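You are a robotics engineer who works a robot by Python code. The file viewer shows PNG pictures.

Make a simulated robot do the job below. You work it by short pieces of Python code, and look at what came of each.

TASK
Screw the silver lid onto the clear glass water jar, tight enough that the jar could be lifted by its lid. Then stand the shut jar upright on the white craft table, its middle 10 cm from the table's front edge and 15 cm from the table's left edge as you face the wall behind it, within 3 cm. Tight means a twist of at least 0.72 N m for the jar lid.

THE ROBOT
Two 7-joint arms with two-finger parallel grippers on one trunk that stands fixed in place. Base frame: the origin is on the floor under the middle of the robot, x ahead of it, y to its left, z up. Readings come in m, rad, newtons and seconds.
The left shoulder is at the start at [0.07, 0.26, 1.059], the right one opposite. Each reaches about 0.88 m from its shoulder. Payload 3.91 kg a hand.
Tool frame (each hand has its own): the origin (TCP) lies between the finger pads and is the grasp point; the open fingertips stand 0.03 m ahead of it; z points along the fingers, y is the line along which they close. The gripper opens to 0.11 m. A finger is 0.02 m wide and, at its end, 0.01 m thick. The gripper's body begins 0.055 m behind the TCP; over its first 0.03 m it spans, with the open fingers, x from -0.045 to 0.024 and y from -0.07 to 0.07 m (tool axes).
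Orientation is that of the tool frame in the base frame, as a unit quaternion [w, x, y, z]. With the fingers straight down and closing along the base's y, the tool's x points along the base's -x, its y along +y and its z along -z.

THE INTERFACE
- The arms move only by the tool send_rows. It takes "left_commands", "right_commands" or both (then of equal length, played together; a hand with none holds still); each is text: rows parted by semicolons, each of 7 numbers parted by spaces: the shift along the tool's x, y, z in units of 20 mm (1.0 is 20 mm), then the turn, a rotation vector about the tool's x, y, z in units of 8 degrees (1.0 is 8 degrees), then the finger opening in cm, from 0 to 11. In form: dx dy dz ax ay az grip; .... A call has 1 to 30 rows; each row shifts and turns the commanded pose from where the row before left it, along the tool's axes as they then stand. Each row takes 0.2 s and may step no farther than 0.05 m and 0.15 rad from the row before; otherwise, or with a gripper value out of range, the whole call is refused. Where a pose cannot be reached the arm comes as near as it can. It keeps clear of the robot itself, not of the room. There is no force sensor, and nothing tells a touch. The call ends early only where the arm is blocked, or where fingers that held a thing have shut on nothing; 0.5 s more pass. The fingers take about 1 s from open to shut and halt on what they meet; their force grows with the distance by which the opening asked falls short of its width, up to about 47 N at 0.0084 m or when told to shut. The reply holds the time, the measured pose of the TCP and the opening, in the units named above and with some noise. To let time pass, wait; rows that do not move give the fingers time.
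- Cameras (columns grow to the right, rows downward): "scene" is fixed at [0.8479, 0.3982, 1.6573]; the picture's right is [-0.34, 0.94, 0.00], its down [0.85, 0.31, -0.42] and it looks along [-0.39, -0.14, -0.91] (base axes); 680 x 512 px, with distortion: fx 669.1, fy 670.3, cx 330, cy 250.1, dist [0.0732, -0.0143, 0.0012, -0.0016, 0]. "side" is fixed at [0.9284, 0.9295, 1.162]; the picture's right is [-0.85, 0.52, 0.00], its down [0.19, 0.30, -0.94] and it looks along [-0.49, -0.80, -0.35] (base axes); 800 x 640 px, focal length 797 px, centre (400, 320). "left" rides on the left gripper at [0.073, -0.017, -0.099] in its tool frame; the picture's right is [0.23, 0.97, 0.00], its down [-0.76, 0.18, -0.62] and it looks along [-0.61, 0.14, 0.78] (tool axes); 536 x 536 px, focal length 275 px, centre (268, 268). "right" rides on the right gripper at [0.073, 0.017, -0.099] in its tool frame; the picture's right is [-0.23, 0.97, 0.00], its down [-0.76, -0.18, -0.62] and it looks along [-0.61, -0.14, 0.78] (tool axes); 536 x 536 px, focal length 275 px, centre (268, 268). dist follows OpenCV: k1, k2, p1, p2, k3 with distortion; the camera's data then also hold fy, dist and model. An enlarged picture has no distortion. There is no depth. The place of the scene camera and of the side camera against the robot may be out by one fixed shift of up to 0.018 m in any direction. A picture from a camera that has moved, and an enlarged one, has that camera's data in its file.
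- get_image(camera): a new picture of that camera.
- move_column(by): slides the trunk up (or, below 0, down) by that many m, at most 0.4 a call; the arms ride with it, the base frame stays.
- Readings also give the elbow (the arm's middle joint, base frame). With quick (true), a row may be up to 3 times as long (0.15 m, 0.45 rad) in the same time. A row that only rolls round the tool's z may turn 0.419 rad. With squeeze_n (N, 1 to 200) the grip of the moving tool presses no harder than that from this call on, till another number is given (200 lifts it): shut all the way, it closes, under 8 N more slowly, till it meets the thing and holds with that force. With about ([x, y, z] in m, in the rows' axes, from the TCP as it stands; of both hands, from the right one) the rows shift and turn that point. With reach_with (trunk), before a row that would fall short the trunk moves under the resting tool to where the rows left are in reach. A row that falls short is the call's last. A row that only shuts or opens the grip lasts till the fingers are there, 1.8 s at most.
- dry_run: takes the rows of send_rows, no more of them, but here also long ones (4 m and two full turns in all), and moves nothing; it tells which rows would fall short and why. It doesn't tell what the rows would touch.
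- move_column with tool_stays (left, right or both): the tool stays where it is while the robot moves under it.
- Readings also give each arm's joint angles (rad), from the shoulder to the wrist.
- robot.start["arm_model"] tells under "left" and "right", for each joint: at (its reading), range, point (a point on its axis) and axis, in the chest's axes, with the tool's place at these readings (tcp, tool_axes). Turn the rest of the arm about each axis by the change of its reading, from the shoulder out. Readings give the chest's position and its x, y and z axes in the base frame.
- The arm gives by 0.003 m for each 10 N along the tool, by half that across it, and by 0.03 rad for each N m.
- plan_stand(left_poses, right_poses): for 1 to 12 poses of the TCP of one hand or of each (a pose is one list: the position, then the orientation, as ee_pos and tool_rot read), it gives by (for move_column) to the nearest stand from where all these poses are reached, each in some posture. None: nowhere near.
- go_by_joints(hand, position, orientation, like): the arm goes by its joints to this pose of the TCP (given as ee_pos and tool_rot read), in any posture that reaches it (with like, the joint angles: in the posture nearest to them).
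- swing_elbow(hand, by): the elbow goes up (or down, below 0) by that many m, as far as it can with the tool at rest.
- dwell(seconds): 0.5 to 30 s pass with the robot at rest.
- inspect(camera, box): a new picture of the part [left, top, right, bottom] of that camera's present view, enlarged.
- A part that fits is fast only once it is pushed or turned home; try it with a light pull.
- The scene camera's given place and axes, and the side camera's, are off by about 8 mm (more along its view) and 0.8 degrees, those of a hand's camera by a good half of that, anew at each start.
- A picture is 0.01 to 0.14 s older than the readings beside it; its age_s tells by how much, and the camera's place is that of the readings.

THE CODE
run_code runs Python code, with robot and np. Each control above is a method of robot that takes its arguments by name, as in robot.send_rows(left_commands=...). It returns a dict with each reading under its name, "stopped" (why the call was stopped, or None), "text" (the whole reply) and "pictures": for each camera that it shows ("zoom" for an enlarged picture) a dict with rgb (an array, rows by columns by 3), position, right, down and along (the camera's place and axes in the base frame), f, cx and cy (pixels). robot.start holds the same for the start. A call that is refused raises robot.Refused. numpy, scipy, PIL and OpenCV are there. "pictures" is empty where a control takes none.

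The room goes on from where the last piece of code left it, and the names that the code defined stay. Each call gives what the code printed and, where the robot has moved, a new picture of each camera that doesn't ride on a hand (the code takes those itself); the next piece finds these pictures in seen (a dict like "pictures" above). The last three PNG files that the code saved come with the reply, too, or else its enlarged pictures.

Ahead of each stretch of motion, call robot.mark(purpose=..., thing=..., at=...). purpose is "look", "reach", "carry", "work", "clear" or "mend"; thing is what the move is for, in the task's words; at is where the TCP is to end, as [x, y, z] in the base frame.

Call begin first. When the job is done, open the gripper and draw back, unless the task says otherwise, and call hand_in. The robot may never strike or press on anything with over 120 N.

Request:
begin()

```text
The code runs in /workdir/runs/start0.
t: 0.0
left_ee_pos: [0.4024, 0.4895, 1.1073]
left_tool_rot: [0.0, 0.0, 1.0, 0.0]
left_opening: 0.11
left_joint angles: [-0.154, 2.487, 0.239, 1.742, -1.351, 0.881, 2.037]
left_elbow: [0.1458, 0.4856, 1.3545]
right_ee_pos: [0.497, -0.0151, 1.1199]
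right_tool_rot: [-0.001, 0.001, 1.0, 0.0]
right_opening: 0.1101
right_joint angles: [2.667, -0.143, -2.396, 1.436, -0.627, 1.19, -3.002]
right_elbow: [0.2602, -0.1856, 1.3776]
trunk travel left (down, up): [-0.569, 0.371]
chest position: [-0.0004, 0.0005, 1.0602]
chest axes: [[1.0, -0.0002, -0.0001], [0.0002, 1.0, -0.0002], [0.0001, 0.0002, 1.0]]
at 0 s; pictures: scene, side
```

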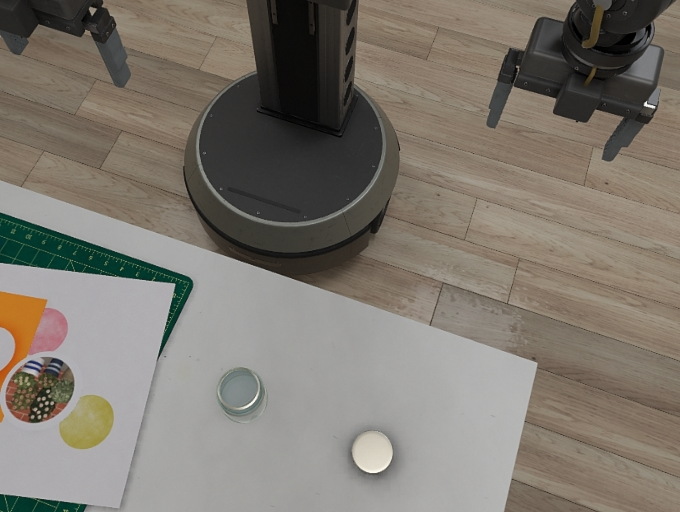

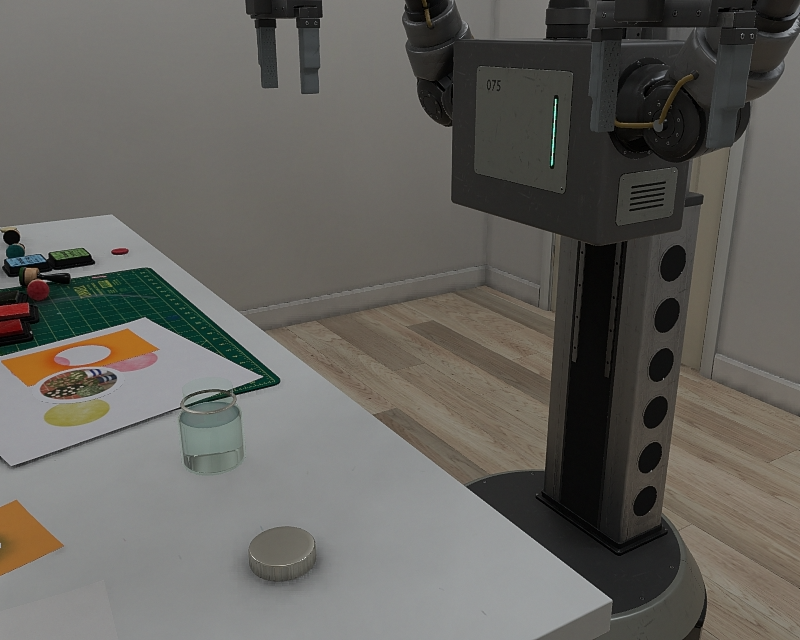

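```python
import json
from PIL import Image
s=robot.start
for k,v in s.items():
    if k not in('pictures',): print(k, v if k!='text' else '')
for c,p in s['pictures'].items():
    print(c,{k:(v if k!='rgb' else v.shape) for k,v in p.items()})
def save(p,name): Image.fromarray(np.asarray(p['rgb']).astype(np.uint8)).save(name)
L0=robot.get_image(camera='left')['pictures']['left']; save(L0,'l0.png')
R0=robot.get_image(camera='right')['pictures']['right']; save(R0,'r0.png')
print({k:v for k,v in L0.items() if k!='rgb'})
z=robot.inspect(camera='side',box=[150,370,350,600])['pictures']['zoom']; save(z,'z0.png')
print({k:(v if k!='rgb' else v.shape) for k,v in z.items()})
```

```text
stopped None
text 
t 0.0
left_ee_pos [0.4024, 0.4895, 1.1073]
left_tool_rot [0.0, 0.0, 1.0, 0.0]
left_opening 0.11
left_joint angles [-0.154, 2.487, 0.239, 1.742, -1.351, 0.881, 2.037]
left_elbow [0.1458, 0.4856, 1.3545]
right_ee_pos [0.497, -0.0151, 1.1199]
right_tool_rot [-0.001, 0.001, 1.0, 0.0]
right_opening 0.1101
right_joint angles [2.667, -0.143, -2.396, 1.436, -0.627, 1.19, -3.002]
right_elbow [0.2602, -0.1856, 1.3776]
trunk travel left (down, up) [-0.569, 0.371]
chest position [-0.0004, 0.0005, 1.0602]
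chest axes [[1.0, -0.0002, -0.0001], [0.0002, 1.0, -0.0002], [0.0001, 0.0002, 1.0]]
arm_model {'left': {'at': [-0.15324, 2.4864, 0.23894, 1.74184, -1.35054, 0.88069, 2.0375], 'range': [[-1.15192, 2.96706], [-0.40143, 2.56563], [-2.56563, 2.56563], [0.03491, 2.51327], [-1.46608, 1.46608], [-2.00713, 2.00713], [-3.00197, 3.00197]], 'point': [[0.0699, 0.1876, 0.0001], [0.0699, 0.2599, 0.0001], [0.0836, 0.3291, 0.0891], [0.1461, 0.4846, 0.2966], [0.3748, 0.4352, 0.2882], [0.4017, 0.4886, 0.2389], [0.4017, 0.4886, 0.1839]], 'axis': [[0.0, -1.0, -0.0002], [0.9883, 0.0, -0.1526], [-0.121, -0.6091, -0.7838], [0.1437, 0.7706, -0.621], [-0.2864, -0.5683, -0.7714], [-0.893, 0.4501, 0.0], [-0.0001, -0.0003, 1.0]], 'slides': [False, False, False, False, False, False, False], 'tcp': [0.4018, 0.4887, 0.0489], 'tool_axes': [[-1.0, 0.0002, -0.0001], [0.0002, 1.0, 0.0003], [0.0001, 0.0003, -1.0]]}, 'right': {'at': [2.66634, -0.14277, -2.39599, 1.43693, -0.62605, 1.19066, -3.00249], 'range': [[-1.15192, 2.96706], [-0.40143, 2.56563], [-2.56563, 2.56563], [0.03491, 2.51327], [-1.46608, 1.46608], [-2.00713, 2.00713], [-3.00197, 3.00197]], 'point': [[0.0699, -0.188, 0.0], [0.0699, -0.2604, 0.0], [0.1213, -0.2442, 0.1], [0.2601, -0.1858, 0.32], [0.4256, -0.0253, 0.2791], [0.4969, -0.0154, 0.2503], [0.4969, -0.0153, 0.1953]], 'axis': [[0.0, -1.0, -0.0002], [0.8893, 0.0001, -0.4574], [0.4528, 0.1421, 0.8802], [-0.6511, 0.7272, 0.2175], [0.3674, 0.0512, 0.9287], [-0.1384, 0.9904, 0.0002], [0.0002, 0.0002, -1.0]], 'slides': [False, False, False, False, False, False, False], 'tcp': [0.4969, -0.0153, 0.0603], 'tool_axes': [[-1.0, 0.0002, -0.0002], [0.0002, 1.0, 0.0002], [0.0002, 0.0002, -1.0]]}}
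scene {'position': array([0.8479, 0.3982, 1.6573]), 'right': array([-0.3438,  0.9391,  0.    ]), 'down': array([ 0.8525,  0.3121, -0.4194]), 'along': array([-0.3938, -0.1442, -0.9078]), 'f': 669.1, 'cx': 330.0, 'cy': 250.1, 'fy': 670.3, 'dist': array([ 0.0732, -0.0143,  0.0012, -0.0016,  0.    ]), 'model': 'radial', 'age_s': 0.064, 'rgb': (512, 680, 3)}
right {'position': array([0.425 , 0.0028, 1.2169]), 'right': array([2.280e-01, 9.737e-01, 7.000e-04]), 'down': array([ 0.7619, -0.1788,  0.6226]), 'along': array([ 0.6063, -0.1414, -0.7826]), 'f': 275.2, 'cx': 268.0, 'cy': 268.0, 'age_s': 0.019, 'rgb': (536, 536, 3)}
left {'position': array([0.3293, 0.4722, 1.2067]), 'right': array([-2.269e-01,  9.739e-01, -3.000e-04]), 'down': array([0.7618, 0.1777, 0.623 ]), 'along': array([ 0.6068,  0.1411, -0.7823]), 'f': 275.2, 'cx': 268.0, 'cy': 268.0, 'age_s': 0.054, 'rgb': (536, 536, 3)}
side {'position': array([0.9284, 0.9295, 1.162 ]), 'right': array([-0.8513,  0.5247,  0.    ]), 'down': array([ 0.1854,  0.3007, -0.9355]), 'along': array([-0.4909, -0.7964, -0.3532]), 'f': 797.0, 'cx': 400.0, 'cy': 320.0, 'age_s': 0.071, 'rgb': (640, 800, 3)}
{'position': array([0.3293, 0.4722, 1.2067]), 'right': array([-2.269e-01,  9.739e-01, -3.000e-04]), 'down': array([0.7618, 0.1777, 0.623 ]), 'along': array([ 0.6068,  0.1411, -0.7823]), 'f': 275.2, 'cx': 268.0, 'cy': 268.0, 'age_s': 0.054}
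{'position': array([0.9284, 0.9295, 1.162 ]), 'right': array([-0.8513,  0.5247,  0.    ]), 'down': array([ 0.1854,  0.3007, -0.9355]), 'along': array([-0.4909, -0.7964, -0.3532]), 'f': 2217.7, 'cx': 817.4, 'cy': -139.1, 'age_s': 0.071, 'rgb': (640, 800, 3)}
at 0 s; pictures: l0.png, r0.png, z0.png
```

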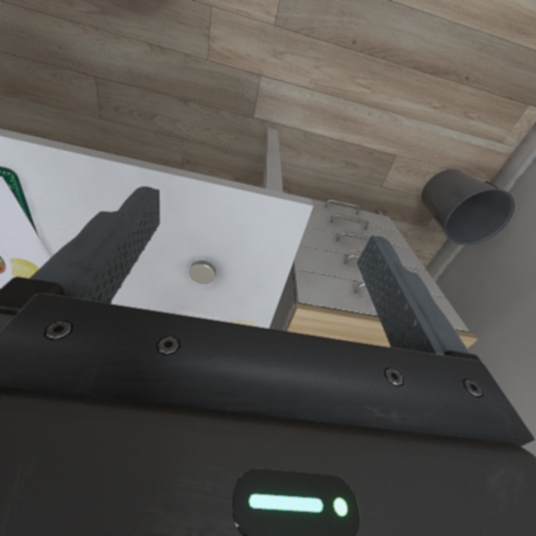

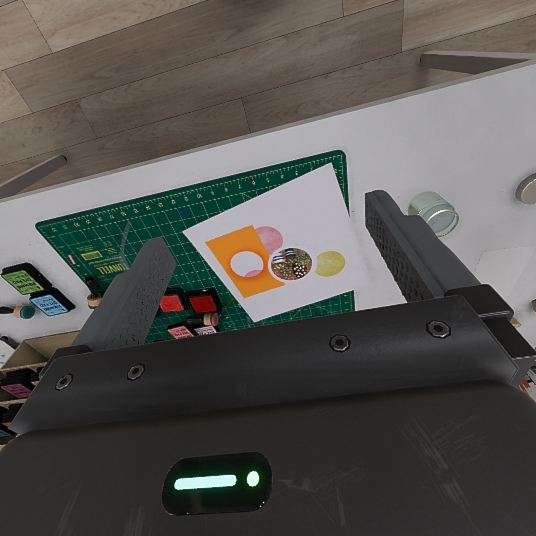

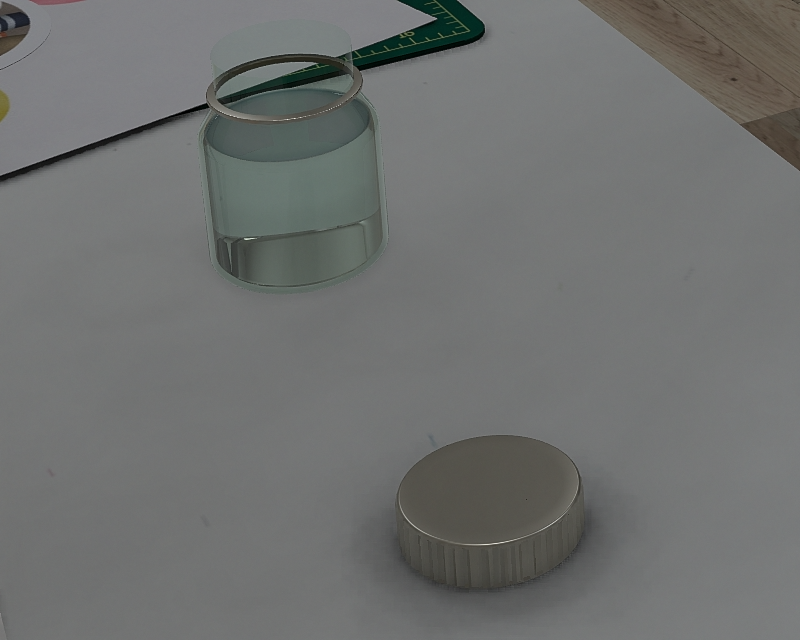

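```python
zs_j=robot.inspect(camera='side',box=[145,370,280,478])['pictures']['zoom']; save(zs_j,'a.png')
zc_j=robot.inspect(camera='scene',box=[185,350,300,436])['pictures']['zoom']; save(zc_j,'b.png')
zc_l=robot.inspect(camera='scene',box=[315,410,430,496])['pictures']['zoom']; save(zc_l,'c.png')
for z in (zs_j,zc_j,zc_l): print({k:(v if k!='rgb' else v.shape) for k,v in z.items()})
```

```text
{'position': array([0.9284, 0.9295, 1.162 ]), 'right': array([-0.8513,  0.5247,  0.    ]), 'down': array([ 0.1854,  0.3007, -0.9355]), 'along': array([-0.4909, -0.7964, -0.3532]), 'f': 4722.9, 'cx': 1511.1, 'cy': -296.3, 'age_s': 0.071, 'rgb': (640, 800, 3)}
{'position': array([0.8479, 0.3982, 1.6573]), 'right': array([-0.3438,  0.9391,  0.    ]), 'down': array([ 0.8525,  0.3121, -0.4194]), 'along': array([-0.3938, -0.1442, -0.9078]), 'f': 3981.2, 'cx': 856.9, 'cy': -586.5, 'age_s': 0.064, 'rgb': (513, 680, 3)}
{'position': array([0.8479, 0.3982, 1.6573]), 'right': array([-0.3438,  0.9391,  0.    ]), 'down': array([ 0.8525,  0.3121, -0.4194]), 'along': array([-0.3938, -0.1442, -0.9078]), 'f': 3978.4, 'cx': 88.0, 'cy': -936.9, 'age_s': 0.064, 'rgb': (513, 680, 3)}
at 0 s; pictures: a.png, b.png, c.png
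```

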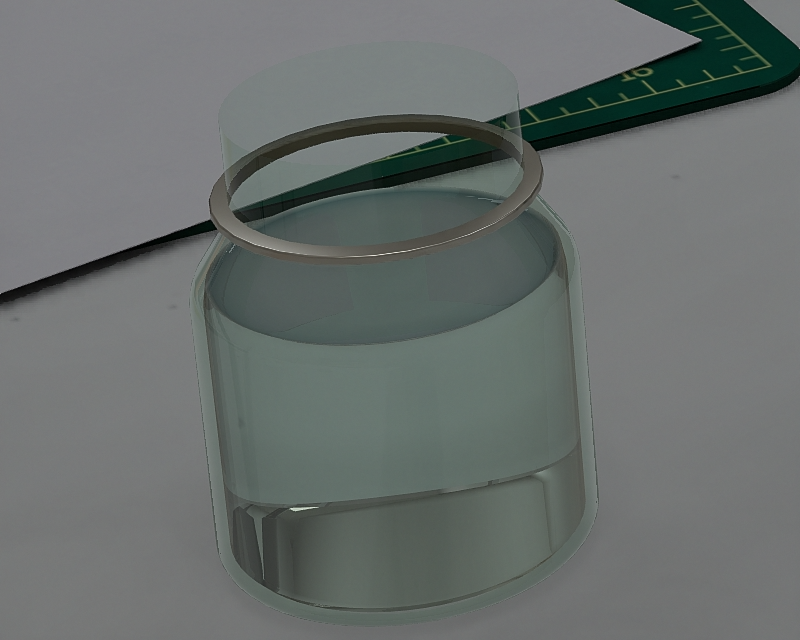

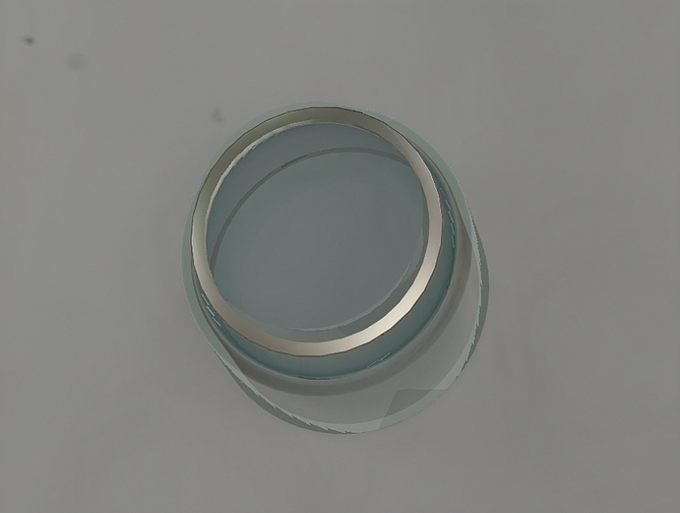

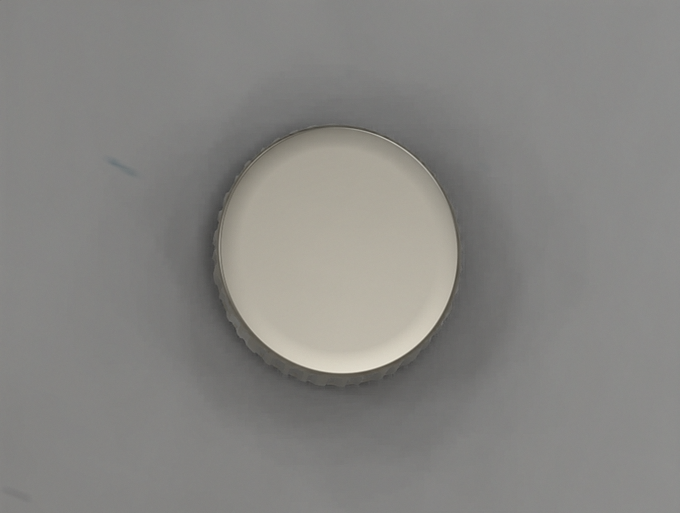

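```python
import cv2
from scipy.spatial.transform import Rotation as Rot
from scipy.optimize import least_squares
def ray(p,u,v):
    if 'dist' in p and p.get('dist') is not None:
        K=np.array([[p['f'],0,p['cx']],[0,p.get('fy',p['f']),p['cy']],[0,0,1]])
        x,y=cv2.undistortPoints(np.array([[[u,v]]],float),K,np.array(p['dist'],float))[0,0]
    else:
        x=(u-p['cx'])/p['f']; y=(v-p['cy'])/p['f']
    d=np.array(p['right'])*x+np.array(p['down'])*y+np.array(p['along'])
    return np.array(p['position']),d/np.linalg.norm(d)
def proj(p,X):
    X=np.atleast_2d(X)-np.array(p['position'])
    c=np.stack([X@p['right'],X@p['down'],X@p['along']],1)
    if 'dist' in p and p.get('dist') is not None:
        K=np.array([[p['f'],0,p['cx']],[0,p.get('fy',p['f']),p['cy']],[0,0,1]])
        return cv2.projectPoints(c,np.zeros(3),np.zeros(3),K,np.array(p['dist'],float))[0][:,0]
    return np.stack([p['cx']+p['f']*c[:,0]/c[:,2],p['cy']+p['f']*c[:,1]/c[:,2]],1)
def tri(rs):
    A=np.zeros((3,3));b=np.zeros(3)
    for o,d in rs:
        M=np.eye(3)-np.outer(d,d);A+=M;b+=M@o
    X=np.linalg.solve(A,b)
    return X,[round(float(np.linalg.norm(np.cross(X-o,d))),4) for o,d in rs]
def onz(r,z):
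    o,d=r; return o+d*(z-o[2])/d[2]
np.set_printoptions(precision=4,suppress=True)
SC=s['pictures']['scene'];SD=s['pictures']['side']
zs_l=robot.inspect(camera='side',box=[215,500,350,608])['pictures']['zoom']; save(zs_l,'a.png')
zl=robot.inspect(camera='left',box=[170,180,330,340])['pictures']['zoom']; save(zl,'b.png')
zr=robot.inspect(camera='right',box=[390,130,536,276])['pictures']['zoom']; save(zr,'c.png')
print('ring',tri([ray(zs_j,376,186),ray(zc_j,317,231)]))
print('lid',tri([ray(z0:=z,0,0),ray(zc_l,339,249)]) if 0 else '')
print('corner',tri([ray(SC,537,363),ray(SD,611,600)]),tri([ray(SC,537,363),ray(SD,611,600),ray(L0,313,205)]))
print('paper corner',tri([ray(SC,175,283),ray(zs_j,703,41)]),tri([ray(SC,175,283),ray(zs_j,703,41),ray(R0,332,162)]))
```

```text
ring (array([0.7076, 0.2186, 0.8043]), [0.0075, 0.0075])
lid 
corner (array([0.5134, 0.582 , 0.7319]), [0.0037, 0.0037]) (array([0.5225, 0.5903, 0.7465]), [0.0117, 0.0066, 0.0109])
paper corner (array([0.5846, 0.0543, 0.7372]), [0.0074, 0.0074]) (array([0.5905, 0.0676, 0.7493]), [0.011, 0.0091, 0.0057])
at 0 s; pictures: a.png, b.png, c.png
```

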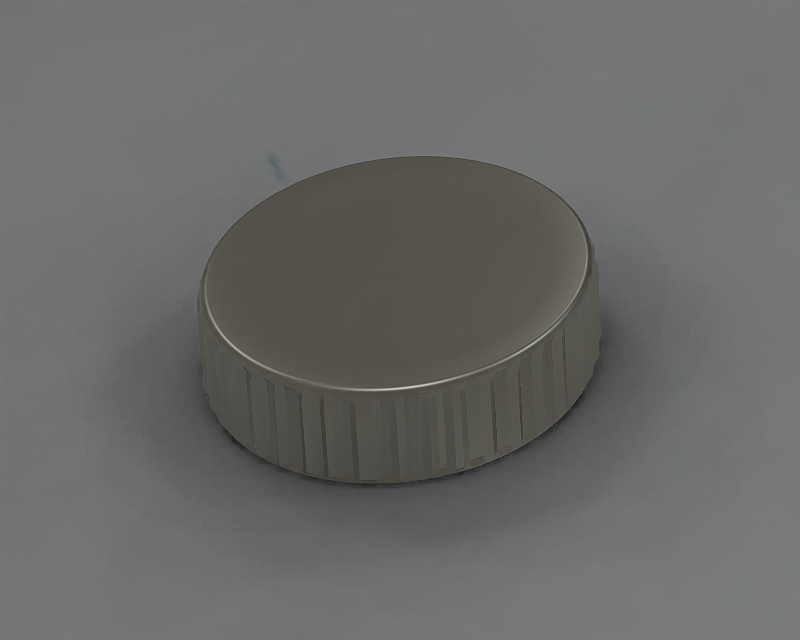

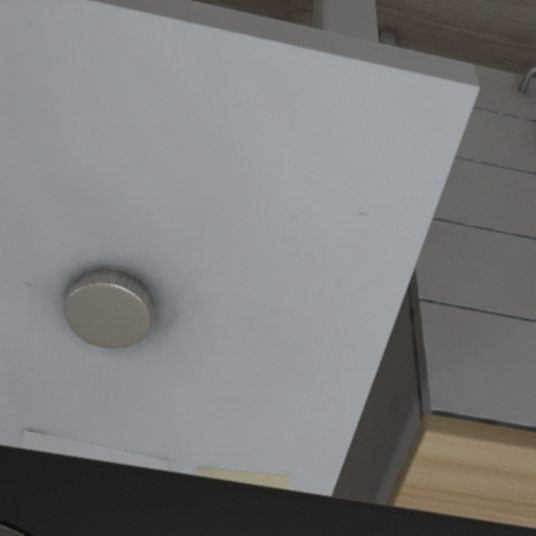

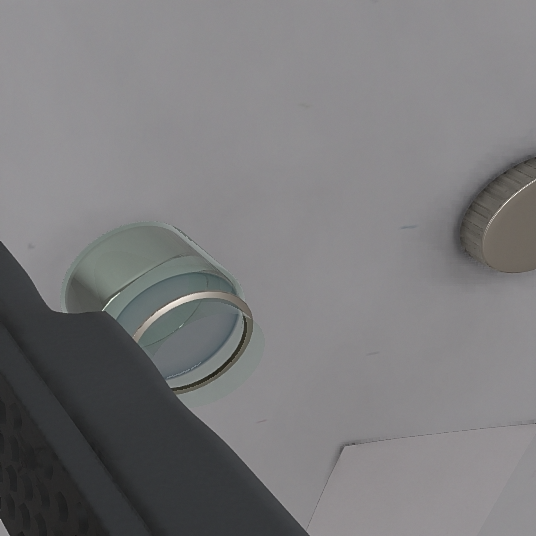

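```python
def insp(c,box,name=None):
    z=robot.inspect(camera=c,box=box)['pictures']['zoom']
    if name: save(z,name)
    return z
zc_lf=insp('scene',[470,30,670,180],'a.png')
zs_lf=insp('side',[570,0,770,160],'b.png')
zs_rf=insp('side',[220,0,355,108],'c.png')
for nm,z,P in (('cL',zc_lf,s['left_ee_pos']),('sL',zs_lf,s['left_ee_pos']),('sR',zs_rf,s['right_ee_pos'])):
    P=np.array(P)
    print(nm,proj(z,[P+[dx,sy*0.055,-0.03] for sy in(-1,1) for dx in(-.01,.01)]))
```

```text
cL [[151.0902 310.7454]
 [135.3227 362.5432]
 [513.8275 416.257 ]
 [501.9109 470.4962]]
sL [[231.8374 496.1279]
 [164.9288 502.2171]
 [671.8963 557.462 ]
 [602.3751 565.4765]]
sR [[390.1455 463.524 ]
 [305.4961 466.8743]
 [614.5478 495.8211]
 [524.358  499.8204]]
at 0 s; pictures: a.png, b.png, c.png
```

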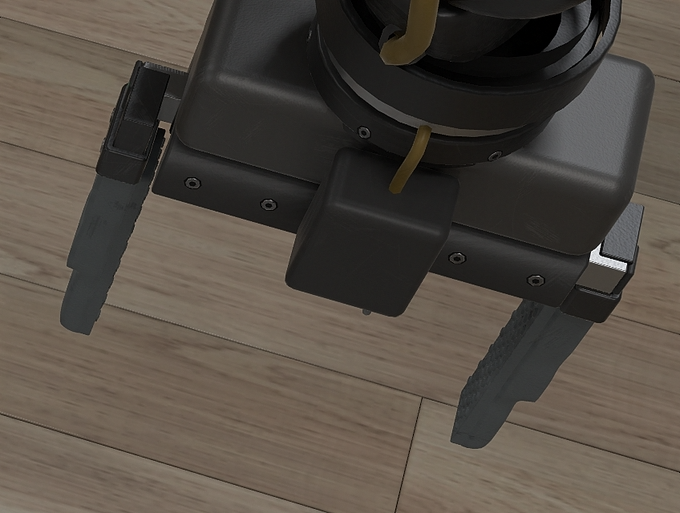

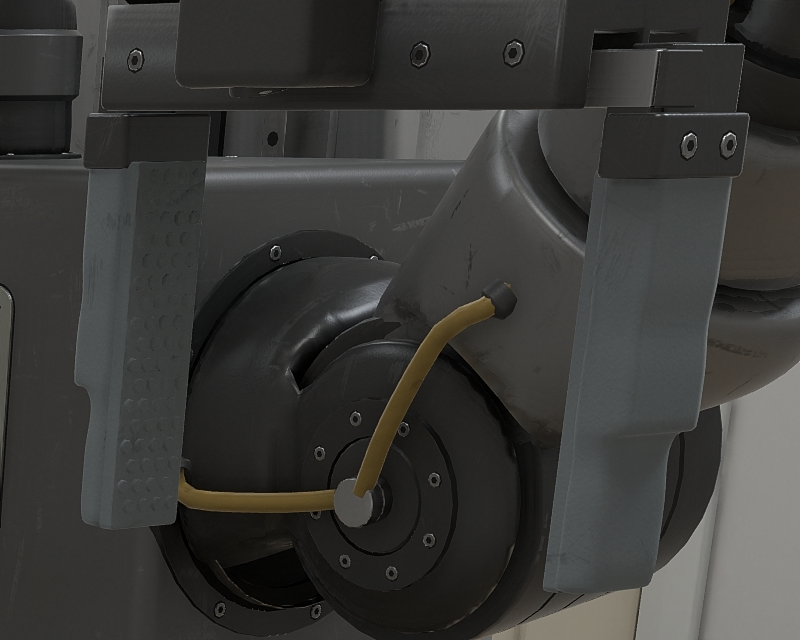

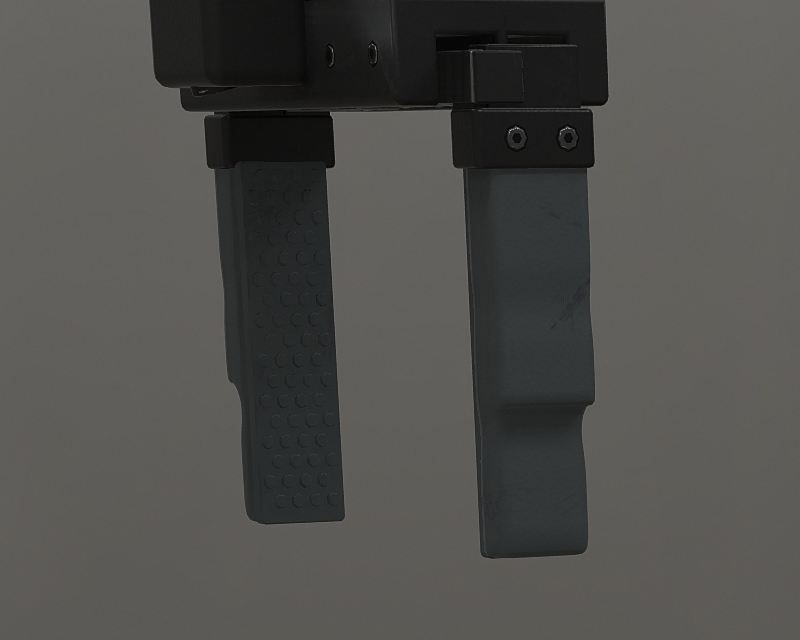

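```python
zc_rf=insp('scene',[0,0,150,113],'a.png')
P=np.array(s['right_ee_pos']);print(proj(zc_rf,[P+[dx,sy*0.055,-0.03] for sy in(-1,1) for dx in(-.01,.01)]))
zc_c=insp('scene',[480,320,595,406]); zs_c=insp('side',[545,532,680,640]); zl_c=insp('left',[270,165,360,255])
zc_p=insp('scene',[115,245,230,331]); zr_p=insp('right',[290,120,380,210]); zs_p=insp('side',[190,320,325,428])
def mont(zs,name,cols=3):
    W=max(z['rgb'].shape[1] for z in zs);H=max(z['rgb'].shape[0] for z in zs)
    rows=(len(zs)+cols-1)//cols
    M=np.zeros((H*rows,W*cols,3),np.uint8)
    for i,z in enumerate(zs):
        r=z['rgb'];M[(i//cols)*H:(i//cols)*H+r.shape[0],(i%cols)*W:(i%cols)*W+r.shape[1]]=r
    Image.fromarray(M).save(name)
mont([zc_c,zs_c,zl_c],'b.png',2);mont([zc_p,zs_p,zr_p],'c.png',2)
```

```text
[[150.6289 215.376 ]
 [106.5107 278.3169]
 [567.8771 343.5341]
 [527.4486 409.3391]]
at 0 s; pictures: a.png, b.png, c.png
```

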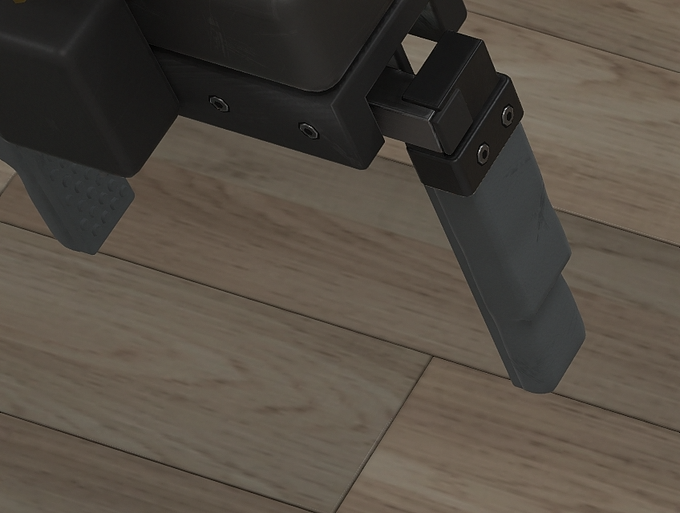

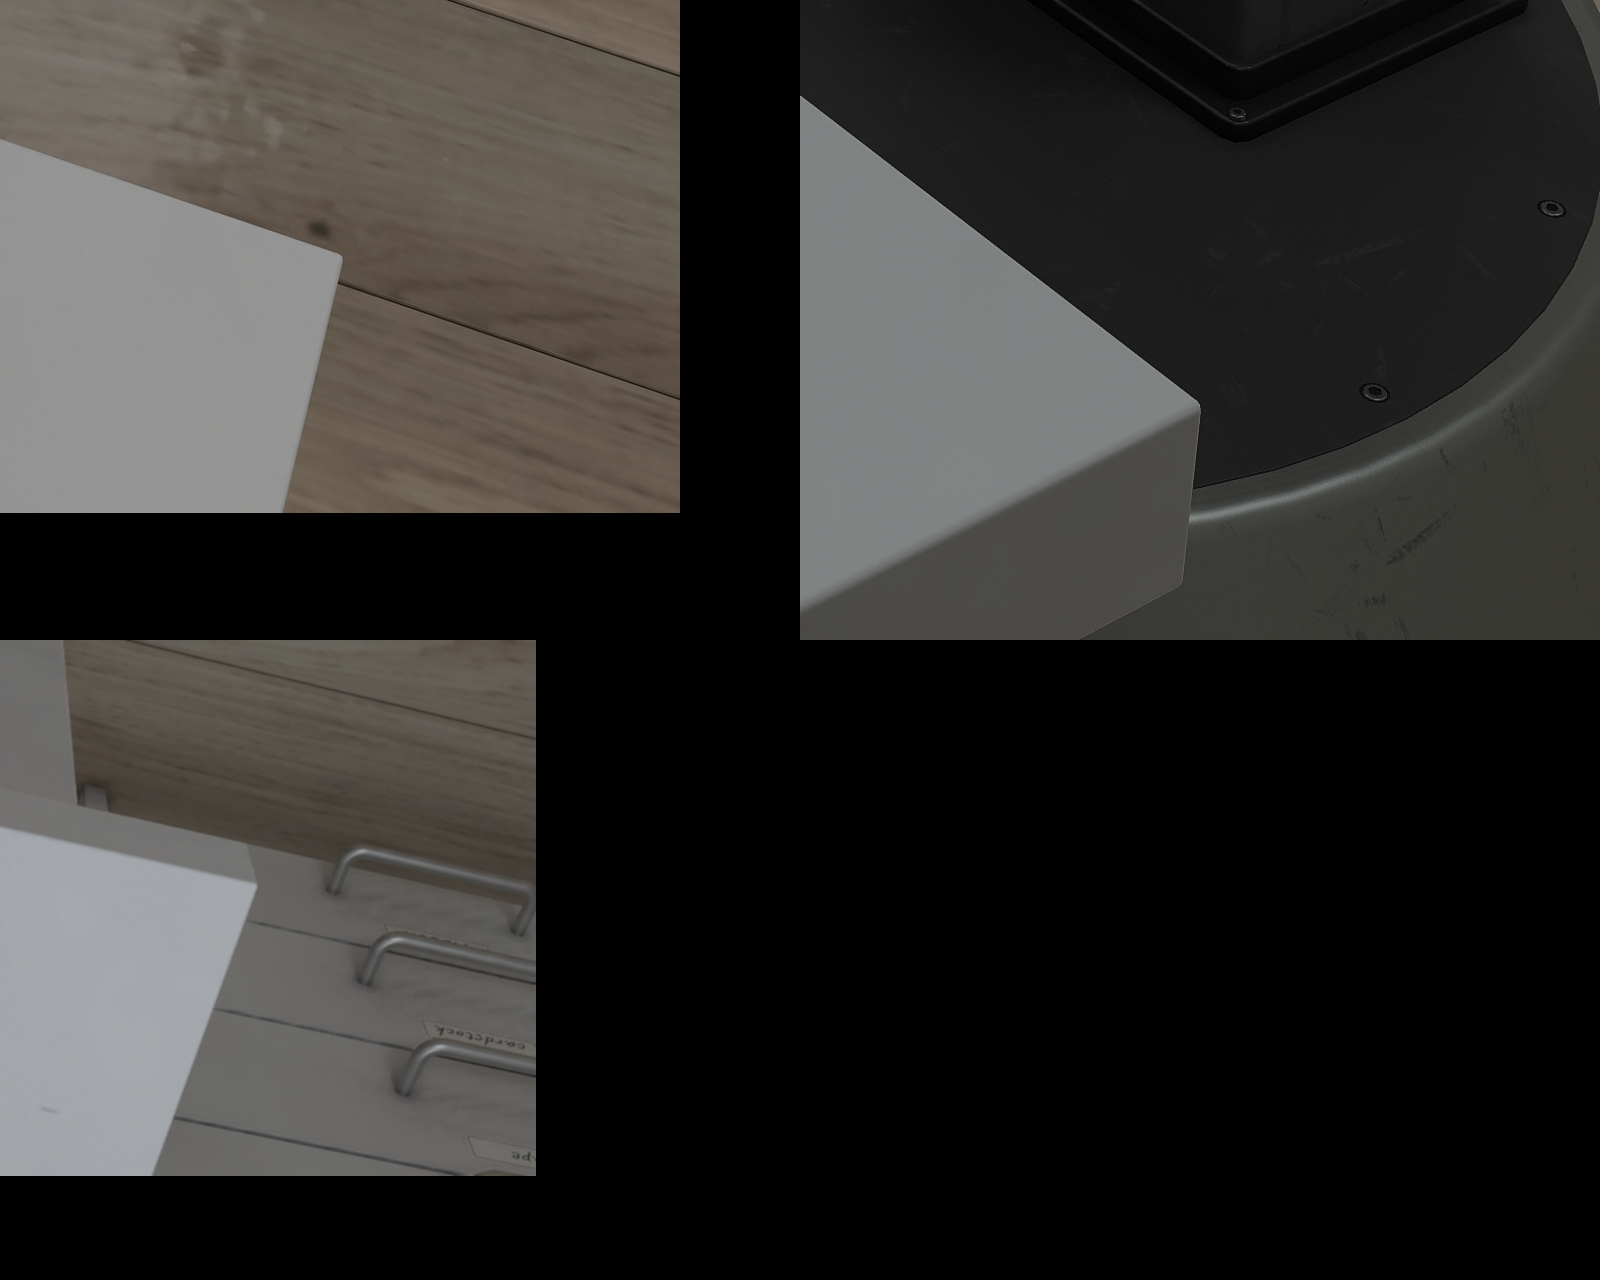

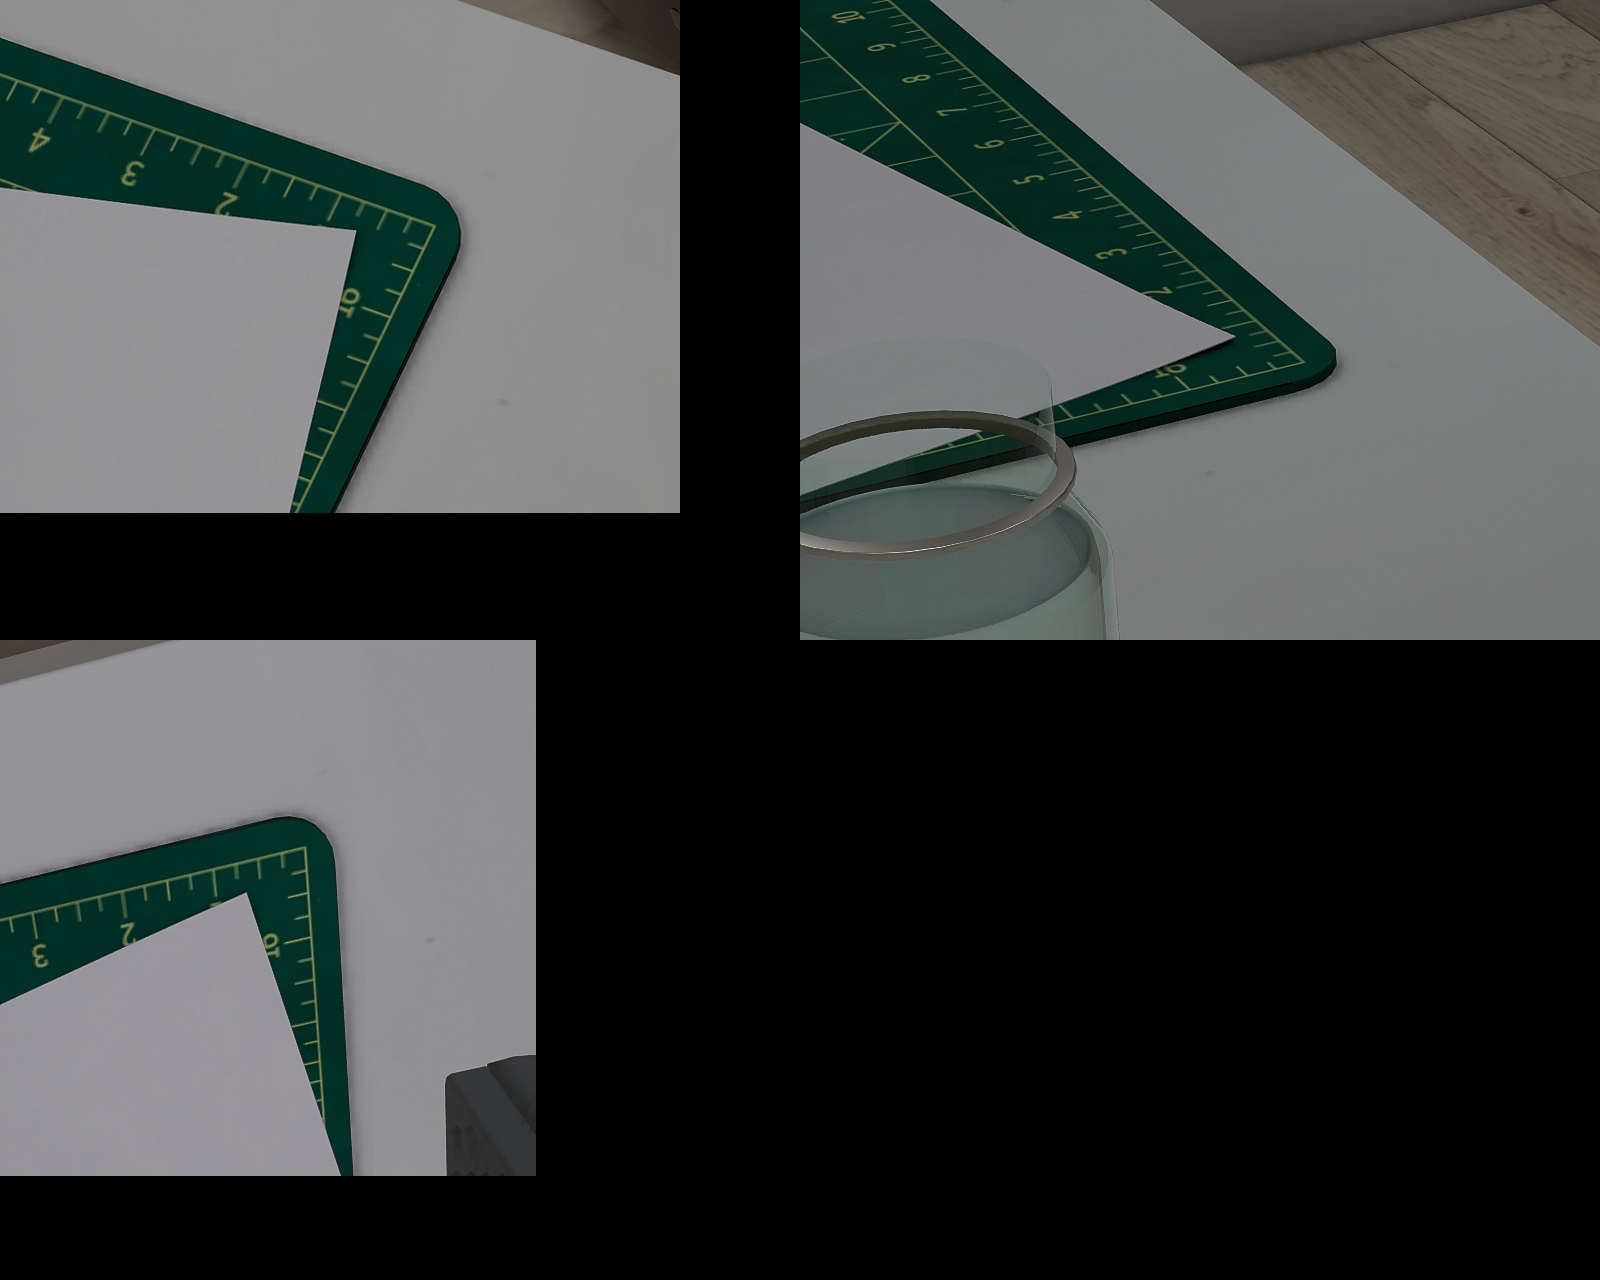

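```python
zl_f1=insp('left',[100,160,190,250]); zl_f2=insp('left',[335,215,425,305])
zr_f1=insp('right',[115,215,205,305]); zr_f2=insp('right',[340,165,430,255])
mont([zl_f1,zl_f2,zr_f1,zr_f2],'a.png',2)
for z,P,sy in ((zl_f1,s['left_ee_pos'],-1),(zl_f2,s['left_ee_pos'],1),(zr_f1,s['right_ee_pos'],-1),(zr_f2,s['right_ee_pos'],1)):
    print(proj(z,[np.array(P)+[dx,sy*0.055,-0.03] for dx in(-.01,.01)]))
zl_p=insp('left',[0,140,90,230]); zc_q=insp('scene',[60,426,175,512]); zs_q=insp('side',[0,400,135,508]); zr_q=insp('right',[220,215,370,365])
mont([zl_p,zc_q,zs_q,zr_q],'b.png',2)
```

```text
[[377.8075 163.9702]
 [378.6315 374.3308]]
[[215.3955  99.9938]
 [123.3835 270.4156]]
[[277.748  106.4594]
 [372.8064 279.0063]]
[[195.3007 134.9083]
 [194.6378 348.8143]]
at 0 s; pictures: a.png, b.png
```

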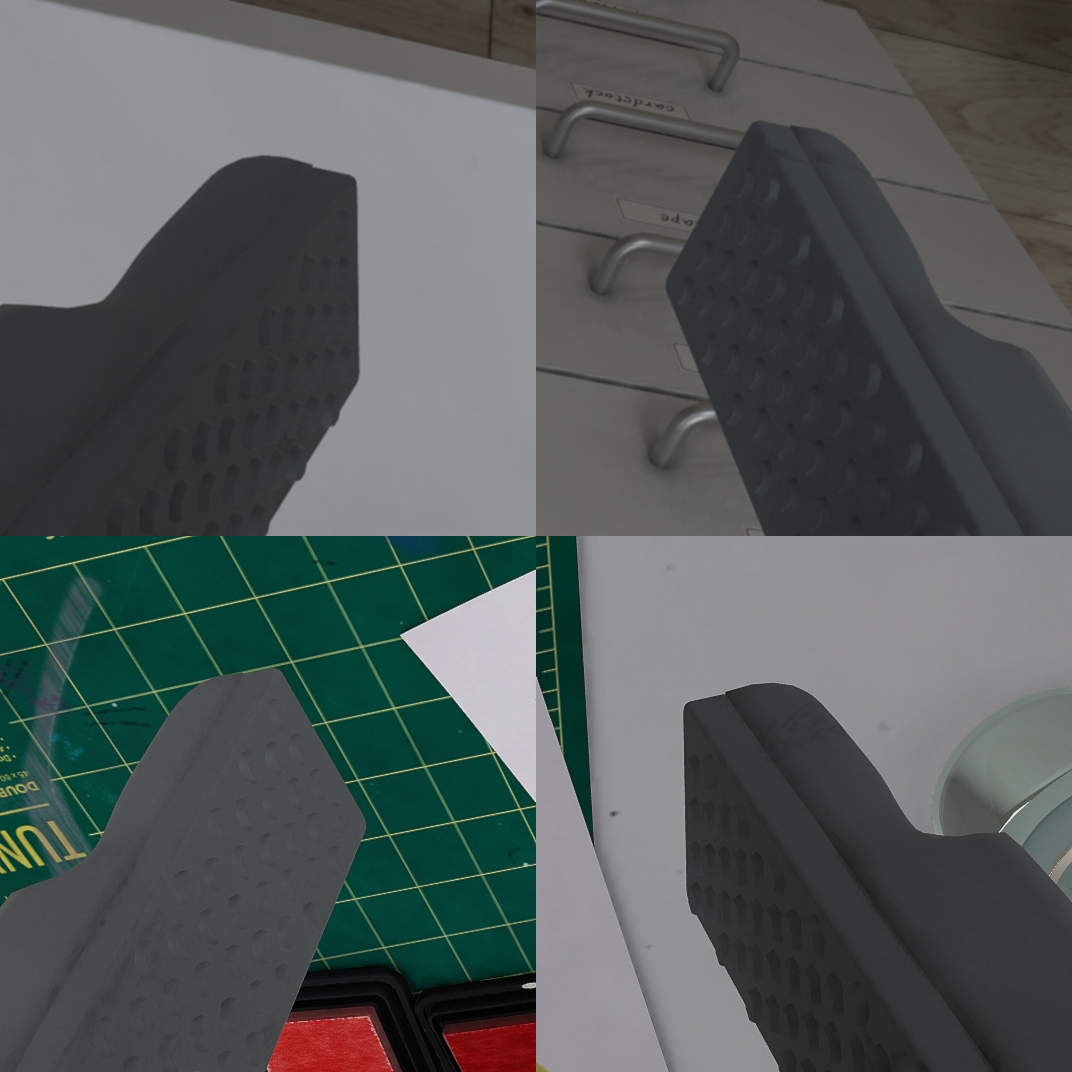

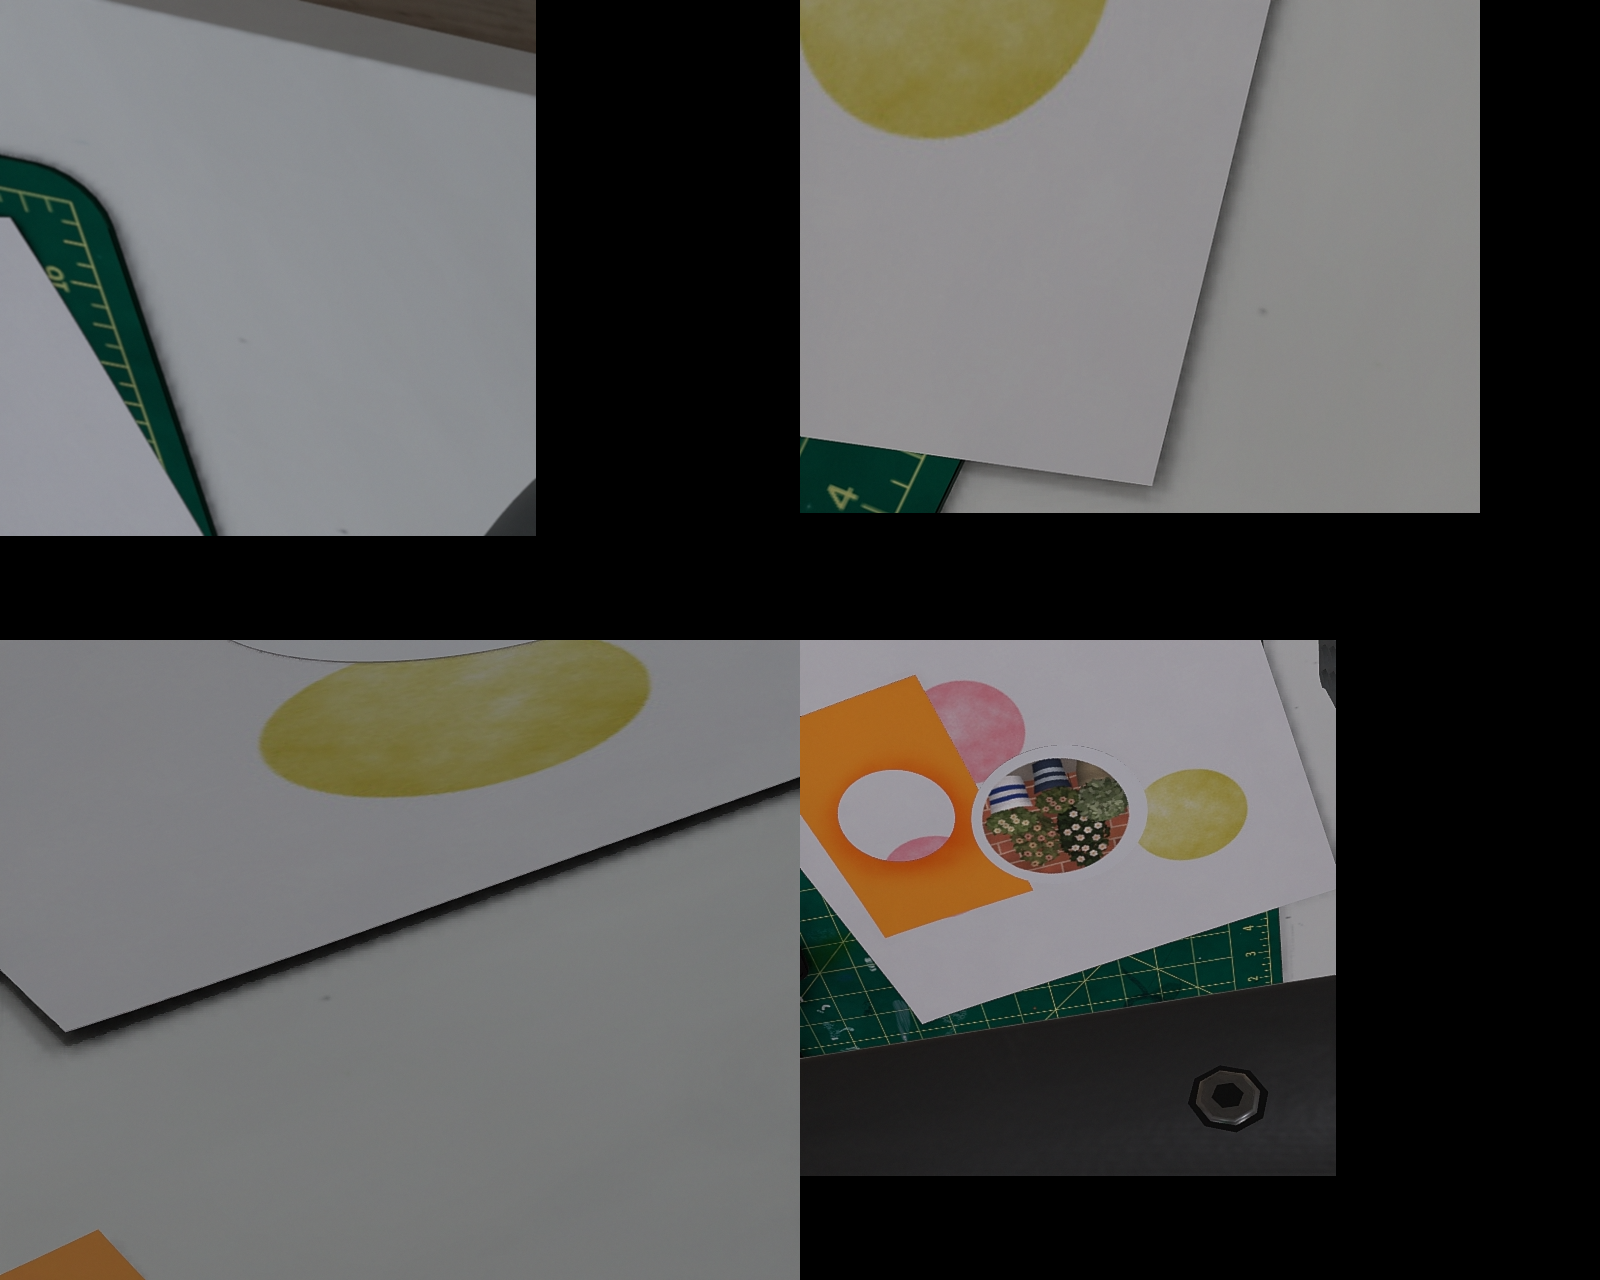

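```python
def corr(p,c):
    q=dict(p); R=np.stack([p['right'],p['down'],p['along']],1)
    q['position']=np.array(p['position'])+R@c[:3]
    R2=R@Rot.from_rotvec(c[3:]).as_matrix()
    q['right'],q['down'],q['along']=R2.T
    return q
def Rq(q): return Rot.from_quat([q[1],q[2],q[3],q[0]]).as_matrix()
def qR(R):
    q=Rot.from_matrix(R).as_quat(); return [q[3],q[0],q[1],q[2]]
# obs: (camera, pic, point, u,v, sigma px)
OBS=[('scene',zc_c,'corner',344,257,2),('side',zs_c,'corner',401,405,2),('left',zl_c,'corner',257,245,2),
('scene',zc_p,'pc',356,231,1.5),('side',zs_p,'pc',435,337,1.5),('right',zr_p,'pc',247,252,1.5),('left',zl_p,'pc',10,217,2),
('scene',zc_p,'mc',435,226,1.5),('side',zs_p,'mc',504,362,1.5),('right',zr_p,'mc',305,208,1.5),('left',zl_p,'mc',72,202,1.5),
('scene',zc_p,'d1',502,402,1.5),('side',zs_p,'d1',409,473,1.5),('right',zr_p,'d1',431,300,1.5),('left',zl_p,'d1',242,341,1.5),
('scene',zc_j,'d2',29,40,1.5),('right',zr_f2,'d2',77,277,1.5),('left',zl_p,'d2',343,531,1.5),
('scene',zc_j,'d3',217,116,2),('right',zr_f2,'d3',347,191,2),
('scene',zc_q,'pq',352,485,1.5),('side',zs_q,'pq',66,391,1.5),
('scene',zc_q,'d4',462,311,1.5),('side',zs_q,'d4',326,358,1.5),
('scene',zc_l,'ink',122,166,3),('side',zs_l,'ink',275,166,3),('right',zr,'ink',408,227,1.5),('left',zl,'ink',30,284,1.5),
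('scene',zc_l,'lid',339,249,2),('side',zs_l,'lid',397,271,3),('left',zl,'lid',107.5,315.5,1.5),
('scene',zc_j,'ring',317,231,2),('side',zs_j,'ring',376,186,3),
]
FO=[] # finger obs: camera,pic,pos,R,opening,sx(tool x sign),sy,u,v
def addf(cam,z,r,h,sx,sy,u,v,sg=3): FO.append((cam,z,np.array(r[h+'_ee_pos']),Rq(r[h+'_tool_rot']),r[h+'_opening'],sx,sy,u,v,sg))
for a in [('side',zs_lf,'left',1,-1,175,524),('side',zs_lf,'left',-1,-1,108,529),('side',zs_lf,'left',-1,1,542,591),
 ('side',zs_rf,'right',1,-1,345,520),('side',zs_rf,'right',-1,-1,260,524),('side',zs_rf,'right',-1,1,481,557),
 ('scene',zc_lf,'left',-1,-1,90,336),('scene',zc_lf,'left',-1,1,450,442),
 ('scene',zc_rf,'right',1,-1,136,195),('scene',zc_rf,'right',-1,-1,95,256),('scene',zc_rf,'right',-1,1,513,385),
 ('left',zl_f1,'left',1,-1,357,175),('left',zl_f1,'left',-1,-1,359,380),('left',zl_f2,'left',1,1,218,119),('left',zl_f2,'left',-1,1,128,286),
 ('right',zr_f1,'right',1,-1,279,130),('right',zr_f1,'right',-1,-1,367,292),('right',zr_f2,'right',1,1,148,166),('right',zr_f2,'right',-1,1,151,366)]:
    addf(a[0],a[1],s,*a[2:])
CAMS=['scene','side','left','right']
ONTAB={'corner':0.0015,'d1':.0002,'d2':.0002,'d3':.0002,'d4':.0002,'ink':.0002}
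def bundle(verbose=True):
    names=sorted({o[2] for o in OBS})
    x0=np.concatenate([np.zeros(24),[0.745,0.01,0.03,0]]+[tri([ray(o[1],o[3],o[4]) for o in OBS if o[2]==n])[0] for n in names])
    def res(x,det=False):
        C={c:x[6*i:6*i+6] for i,c in enumerate(CAMS)}
        zt,w,l,g=x[24:28]; P={n:x[28+3*i:31+3*i] for i,n in enumerate(names)}
        r=[];D=[]
        for c,z,n,u,v,sg in OBS:
            e=proj(corr(z,C[c]),P[n])[0]-[u,v]; r+=list(e/sg);D.append((c,n,e.round(1)))
        for c,z,p,R,op,sx,sy,u,v,sg in FO:
            e=proj(corr(z,C[c]),p+R@[sx*w,sy*(op/2+g),l])[0]-[u,v]; r+=list(e/sg);D.append((c,'f',e.round(1)))
        for c in CAMS:
            k=(0.012,0.012) if c in('scene','side') else (0.004,0.007)
            r+=list(C[c][:3]/k[0])+list(C[c][3:]/k[1])
        for n,sg in ONTAB.items():
            if n in P: r.append((P[n][2]-zt)/sg)
        r+=[(w-.01)/.001,(l-.03)/.001,g/.001]
        return (C,P,x[24:28],D) if det else np.array(r)
    so=least_squares(res,x0,x_scale=0.01,loss='soft_l1',f_scale=2)
    C,P,e,D=res(so.x,True)
    sd=np.sqrt(np.diag(np.linalg.inv(so.jac.T@so.jac)))
    if verbose:
        print('cost',so.cost,e,sd[24:28])
        for c in C: print(c,C[c])
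        for i,n in enumerate(names): print(n,P[n],sd[28+3*i:31+3*i])
        print([d for d in D if np.abs(d[2]).max()>3])
    return C,P,e
C,PT,E=bundle()
```

```text
cost 212.83694278176876 [0.7503 0.0098 0.0302 0.0007] [0.0013 0.0001 0.001  0.0002]
scene [ 0.0041  0.0074 -0.0171 -0.0037  0.0058  0.0032]
side [ 0.0054  0.002  -0.007   0.01    0.0035  0.0068]
left [ 0.002  -0.0013  0.0008  0.0001 -0.0075 -0.0038]
right [ 0.0024 -0.0022 -0.007  -0.0081 -0.0023  0.0047]
corner [0.5259 0.5992 0.7493] [0.0011 0.0007 0.0013]
d1 [0.6191 0.1252 0.7504] [0.0009 0.0006 0.0013]
d2 [0.6833 0.138  0.7502] [0.001  0.0007 0.0013]
d3 [0.6843 0.188  0.7503] [0.001  0.0006 0.0013]
d4 [0.8498 0.1449 0.7503] [0.0011 0.0008 0.0013]
ink [0.7173 0.3678 0.7503] [0.0011 0.0006 0.0013]
lid [0.72   0.4191 0.7641] [0.0012 0.0006 0.0014]
mc [0.5838 0.0917 0.7531] [0.0009 0.0006 0.0012]
pc [0.5918 0.0745 0.7543] [0.0009 0.0006 0.0013]
pq [0.8896 0.1398 0.7538] [0.0011 0.0009 0.0015]
ring [0.713  0.2343 0.8177] [0.0009 0.0007 0.0014]
[('scene', 'd2', array([-4.1,  1.2])), ('right', 'd2', array([101.5, -52.6]))]
at 0 s; pictures: none, as the robot has not moved
```

```python
OBS=[o for o in OBS if not(o[0]=='right' and o[2]=='d2')]
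C,PT,E=bundle()
ZT=E[0]
def circ(c,r,n=120):
    t=np.linspace(0,2*np.pi,n); return np.array(c)+np.stack([r*np.cos(t),r*np.sin(t),0*t],1)
def over(z,cam,curves,gain=1.5):
    im=np.clip(np.array(z['rgb']).astype(float)*gain,0,255).astype(np.uint8).copy()
    for cv_ in curves:
        for u,v in proj(corr(z,C[cam]),cv_):
            if abs(u)<5000 and abs(v)<5000: cv2.circle(im,(int(round(u)),int(round(v))),1,(255,0,0),-1)
    return {'rgb':im}
J=PT['ring'];Lc=PT['lid']
cur=[circ(J,.027,60),circ([J[0],J[1],ZT+.004],.032,60),circ([J[0],J[1],J[2]+.015],.0245,60),circ([J[0],J[1],ZT+.054],.032,60)]
cl=[circ(Lc,.0255,60),circ([Lc[0],Lc[1],ZT],.0265,60)]
mont([over(zs_j,'side',cur),over(zc_j,'scene',cur),over(zs_l,'side',cl),over(zc_l,'scene',cl)],'a.png',2)
sc=corr(SC,C['scene']);sd=corr(SD,C['side']);lf=corr(L0,C['left'])
print([onz(ray(sc,*p),ZT) for p in((0,181),(537,363),(504,511))])
print([onz(ray(sd,*p),ZT) for p in((113,214),(611,600))])
print([onz(ray(corr(zl,C['left']),*p),ZT) for p in((95,0),(479,87),(332,495))])
```

```text
cost 9.9421275366343 [0.7504 0.0099 0.0302 0.0008] [0.0013 0.0001 0.001  0.0002]
scene [ 0.0046  0.008  -0.0169 -0.003   0.0054  0.0027]
side [ 0.006   0.0019 -0.0066  0.01    0.0029  0.0067]
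left [ 0.0019 -0.0012  0.0007  0.0007 -0.007  -0.0041]
right [ 0.0025 -0.0023 -0.0072 -0.0085 -0.0031  0.0051]
corner [0.5256 0.5991 0.7494] [0.0011 0.0007 0.0013]
d1 [0.6191 0.1253 0.7505] [0.0009 0.0006 0.0013]
d2 [0.6826 0.1389 0.7504] [0.001  0.0006 0.0013]
d3 [0.6842 0.188  0.7504] [0.001  0.0006 0.0013]
d4 [0.8496 0.1452 0.7504] [0.001  0.0008 0.0013]
ink [0.7172 0.3677 0.7504] [0.0011 0.0006 0.0013]
lid [0.7197 0.4192 0.7642] [0.0012 0.0006 0.0014]
mc [0.5838 0.0917 0.7531] [0.0009 0.0006 0.0012]
pc [0.5918 0.0745 0.7543] [0.0009 0.0006 0.0012]
pq [0.8894 0.1401 0.7539] [0.0011 0.0009 0.0015]
ring [0.7129 0.2345 0.8178] [0.0009 0.0007 0.0014]
[]
[array([ 0.5259, -0.2537,  0.7504]), array([0.5264, 0.5977, 0.7504]), array([0.7284, 0.5984, 0.7504])]
[array([ 0.5198, -1.0109,  0.7504]), array([0.5273, 0.599 , 0.7504])]
[array([0.5241, 0.3947, 0.7504]), array([0.5249, 0.5982, 0.7504]), array([0.871 , 0.5987, 0.7504])]
at 0 s; pictures: a.png
```

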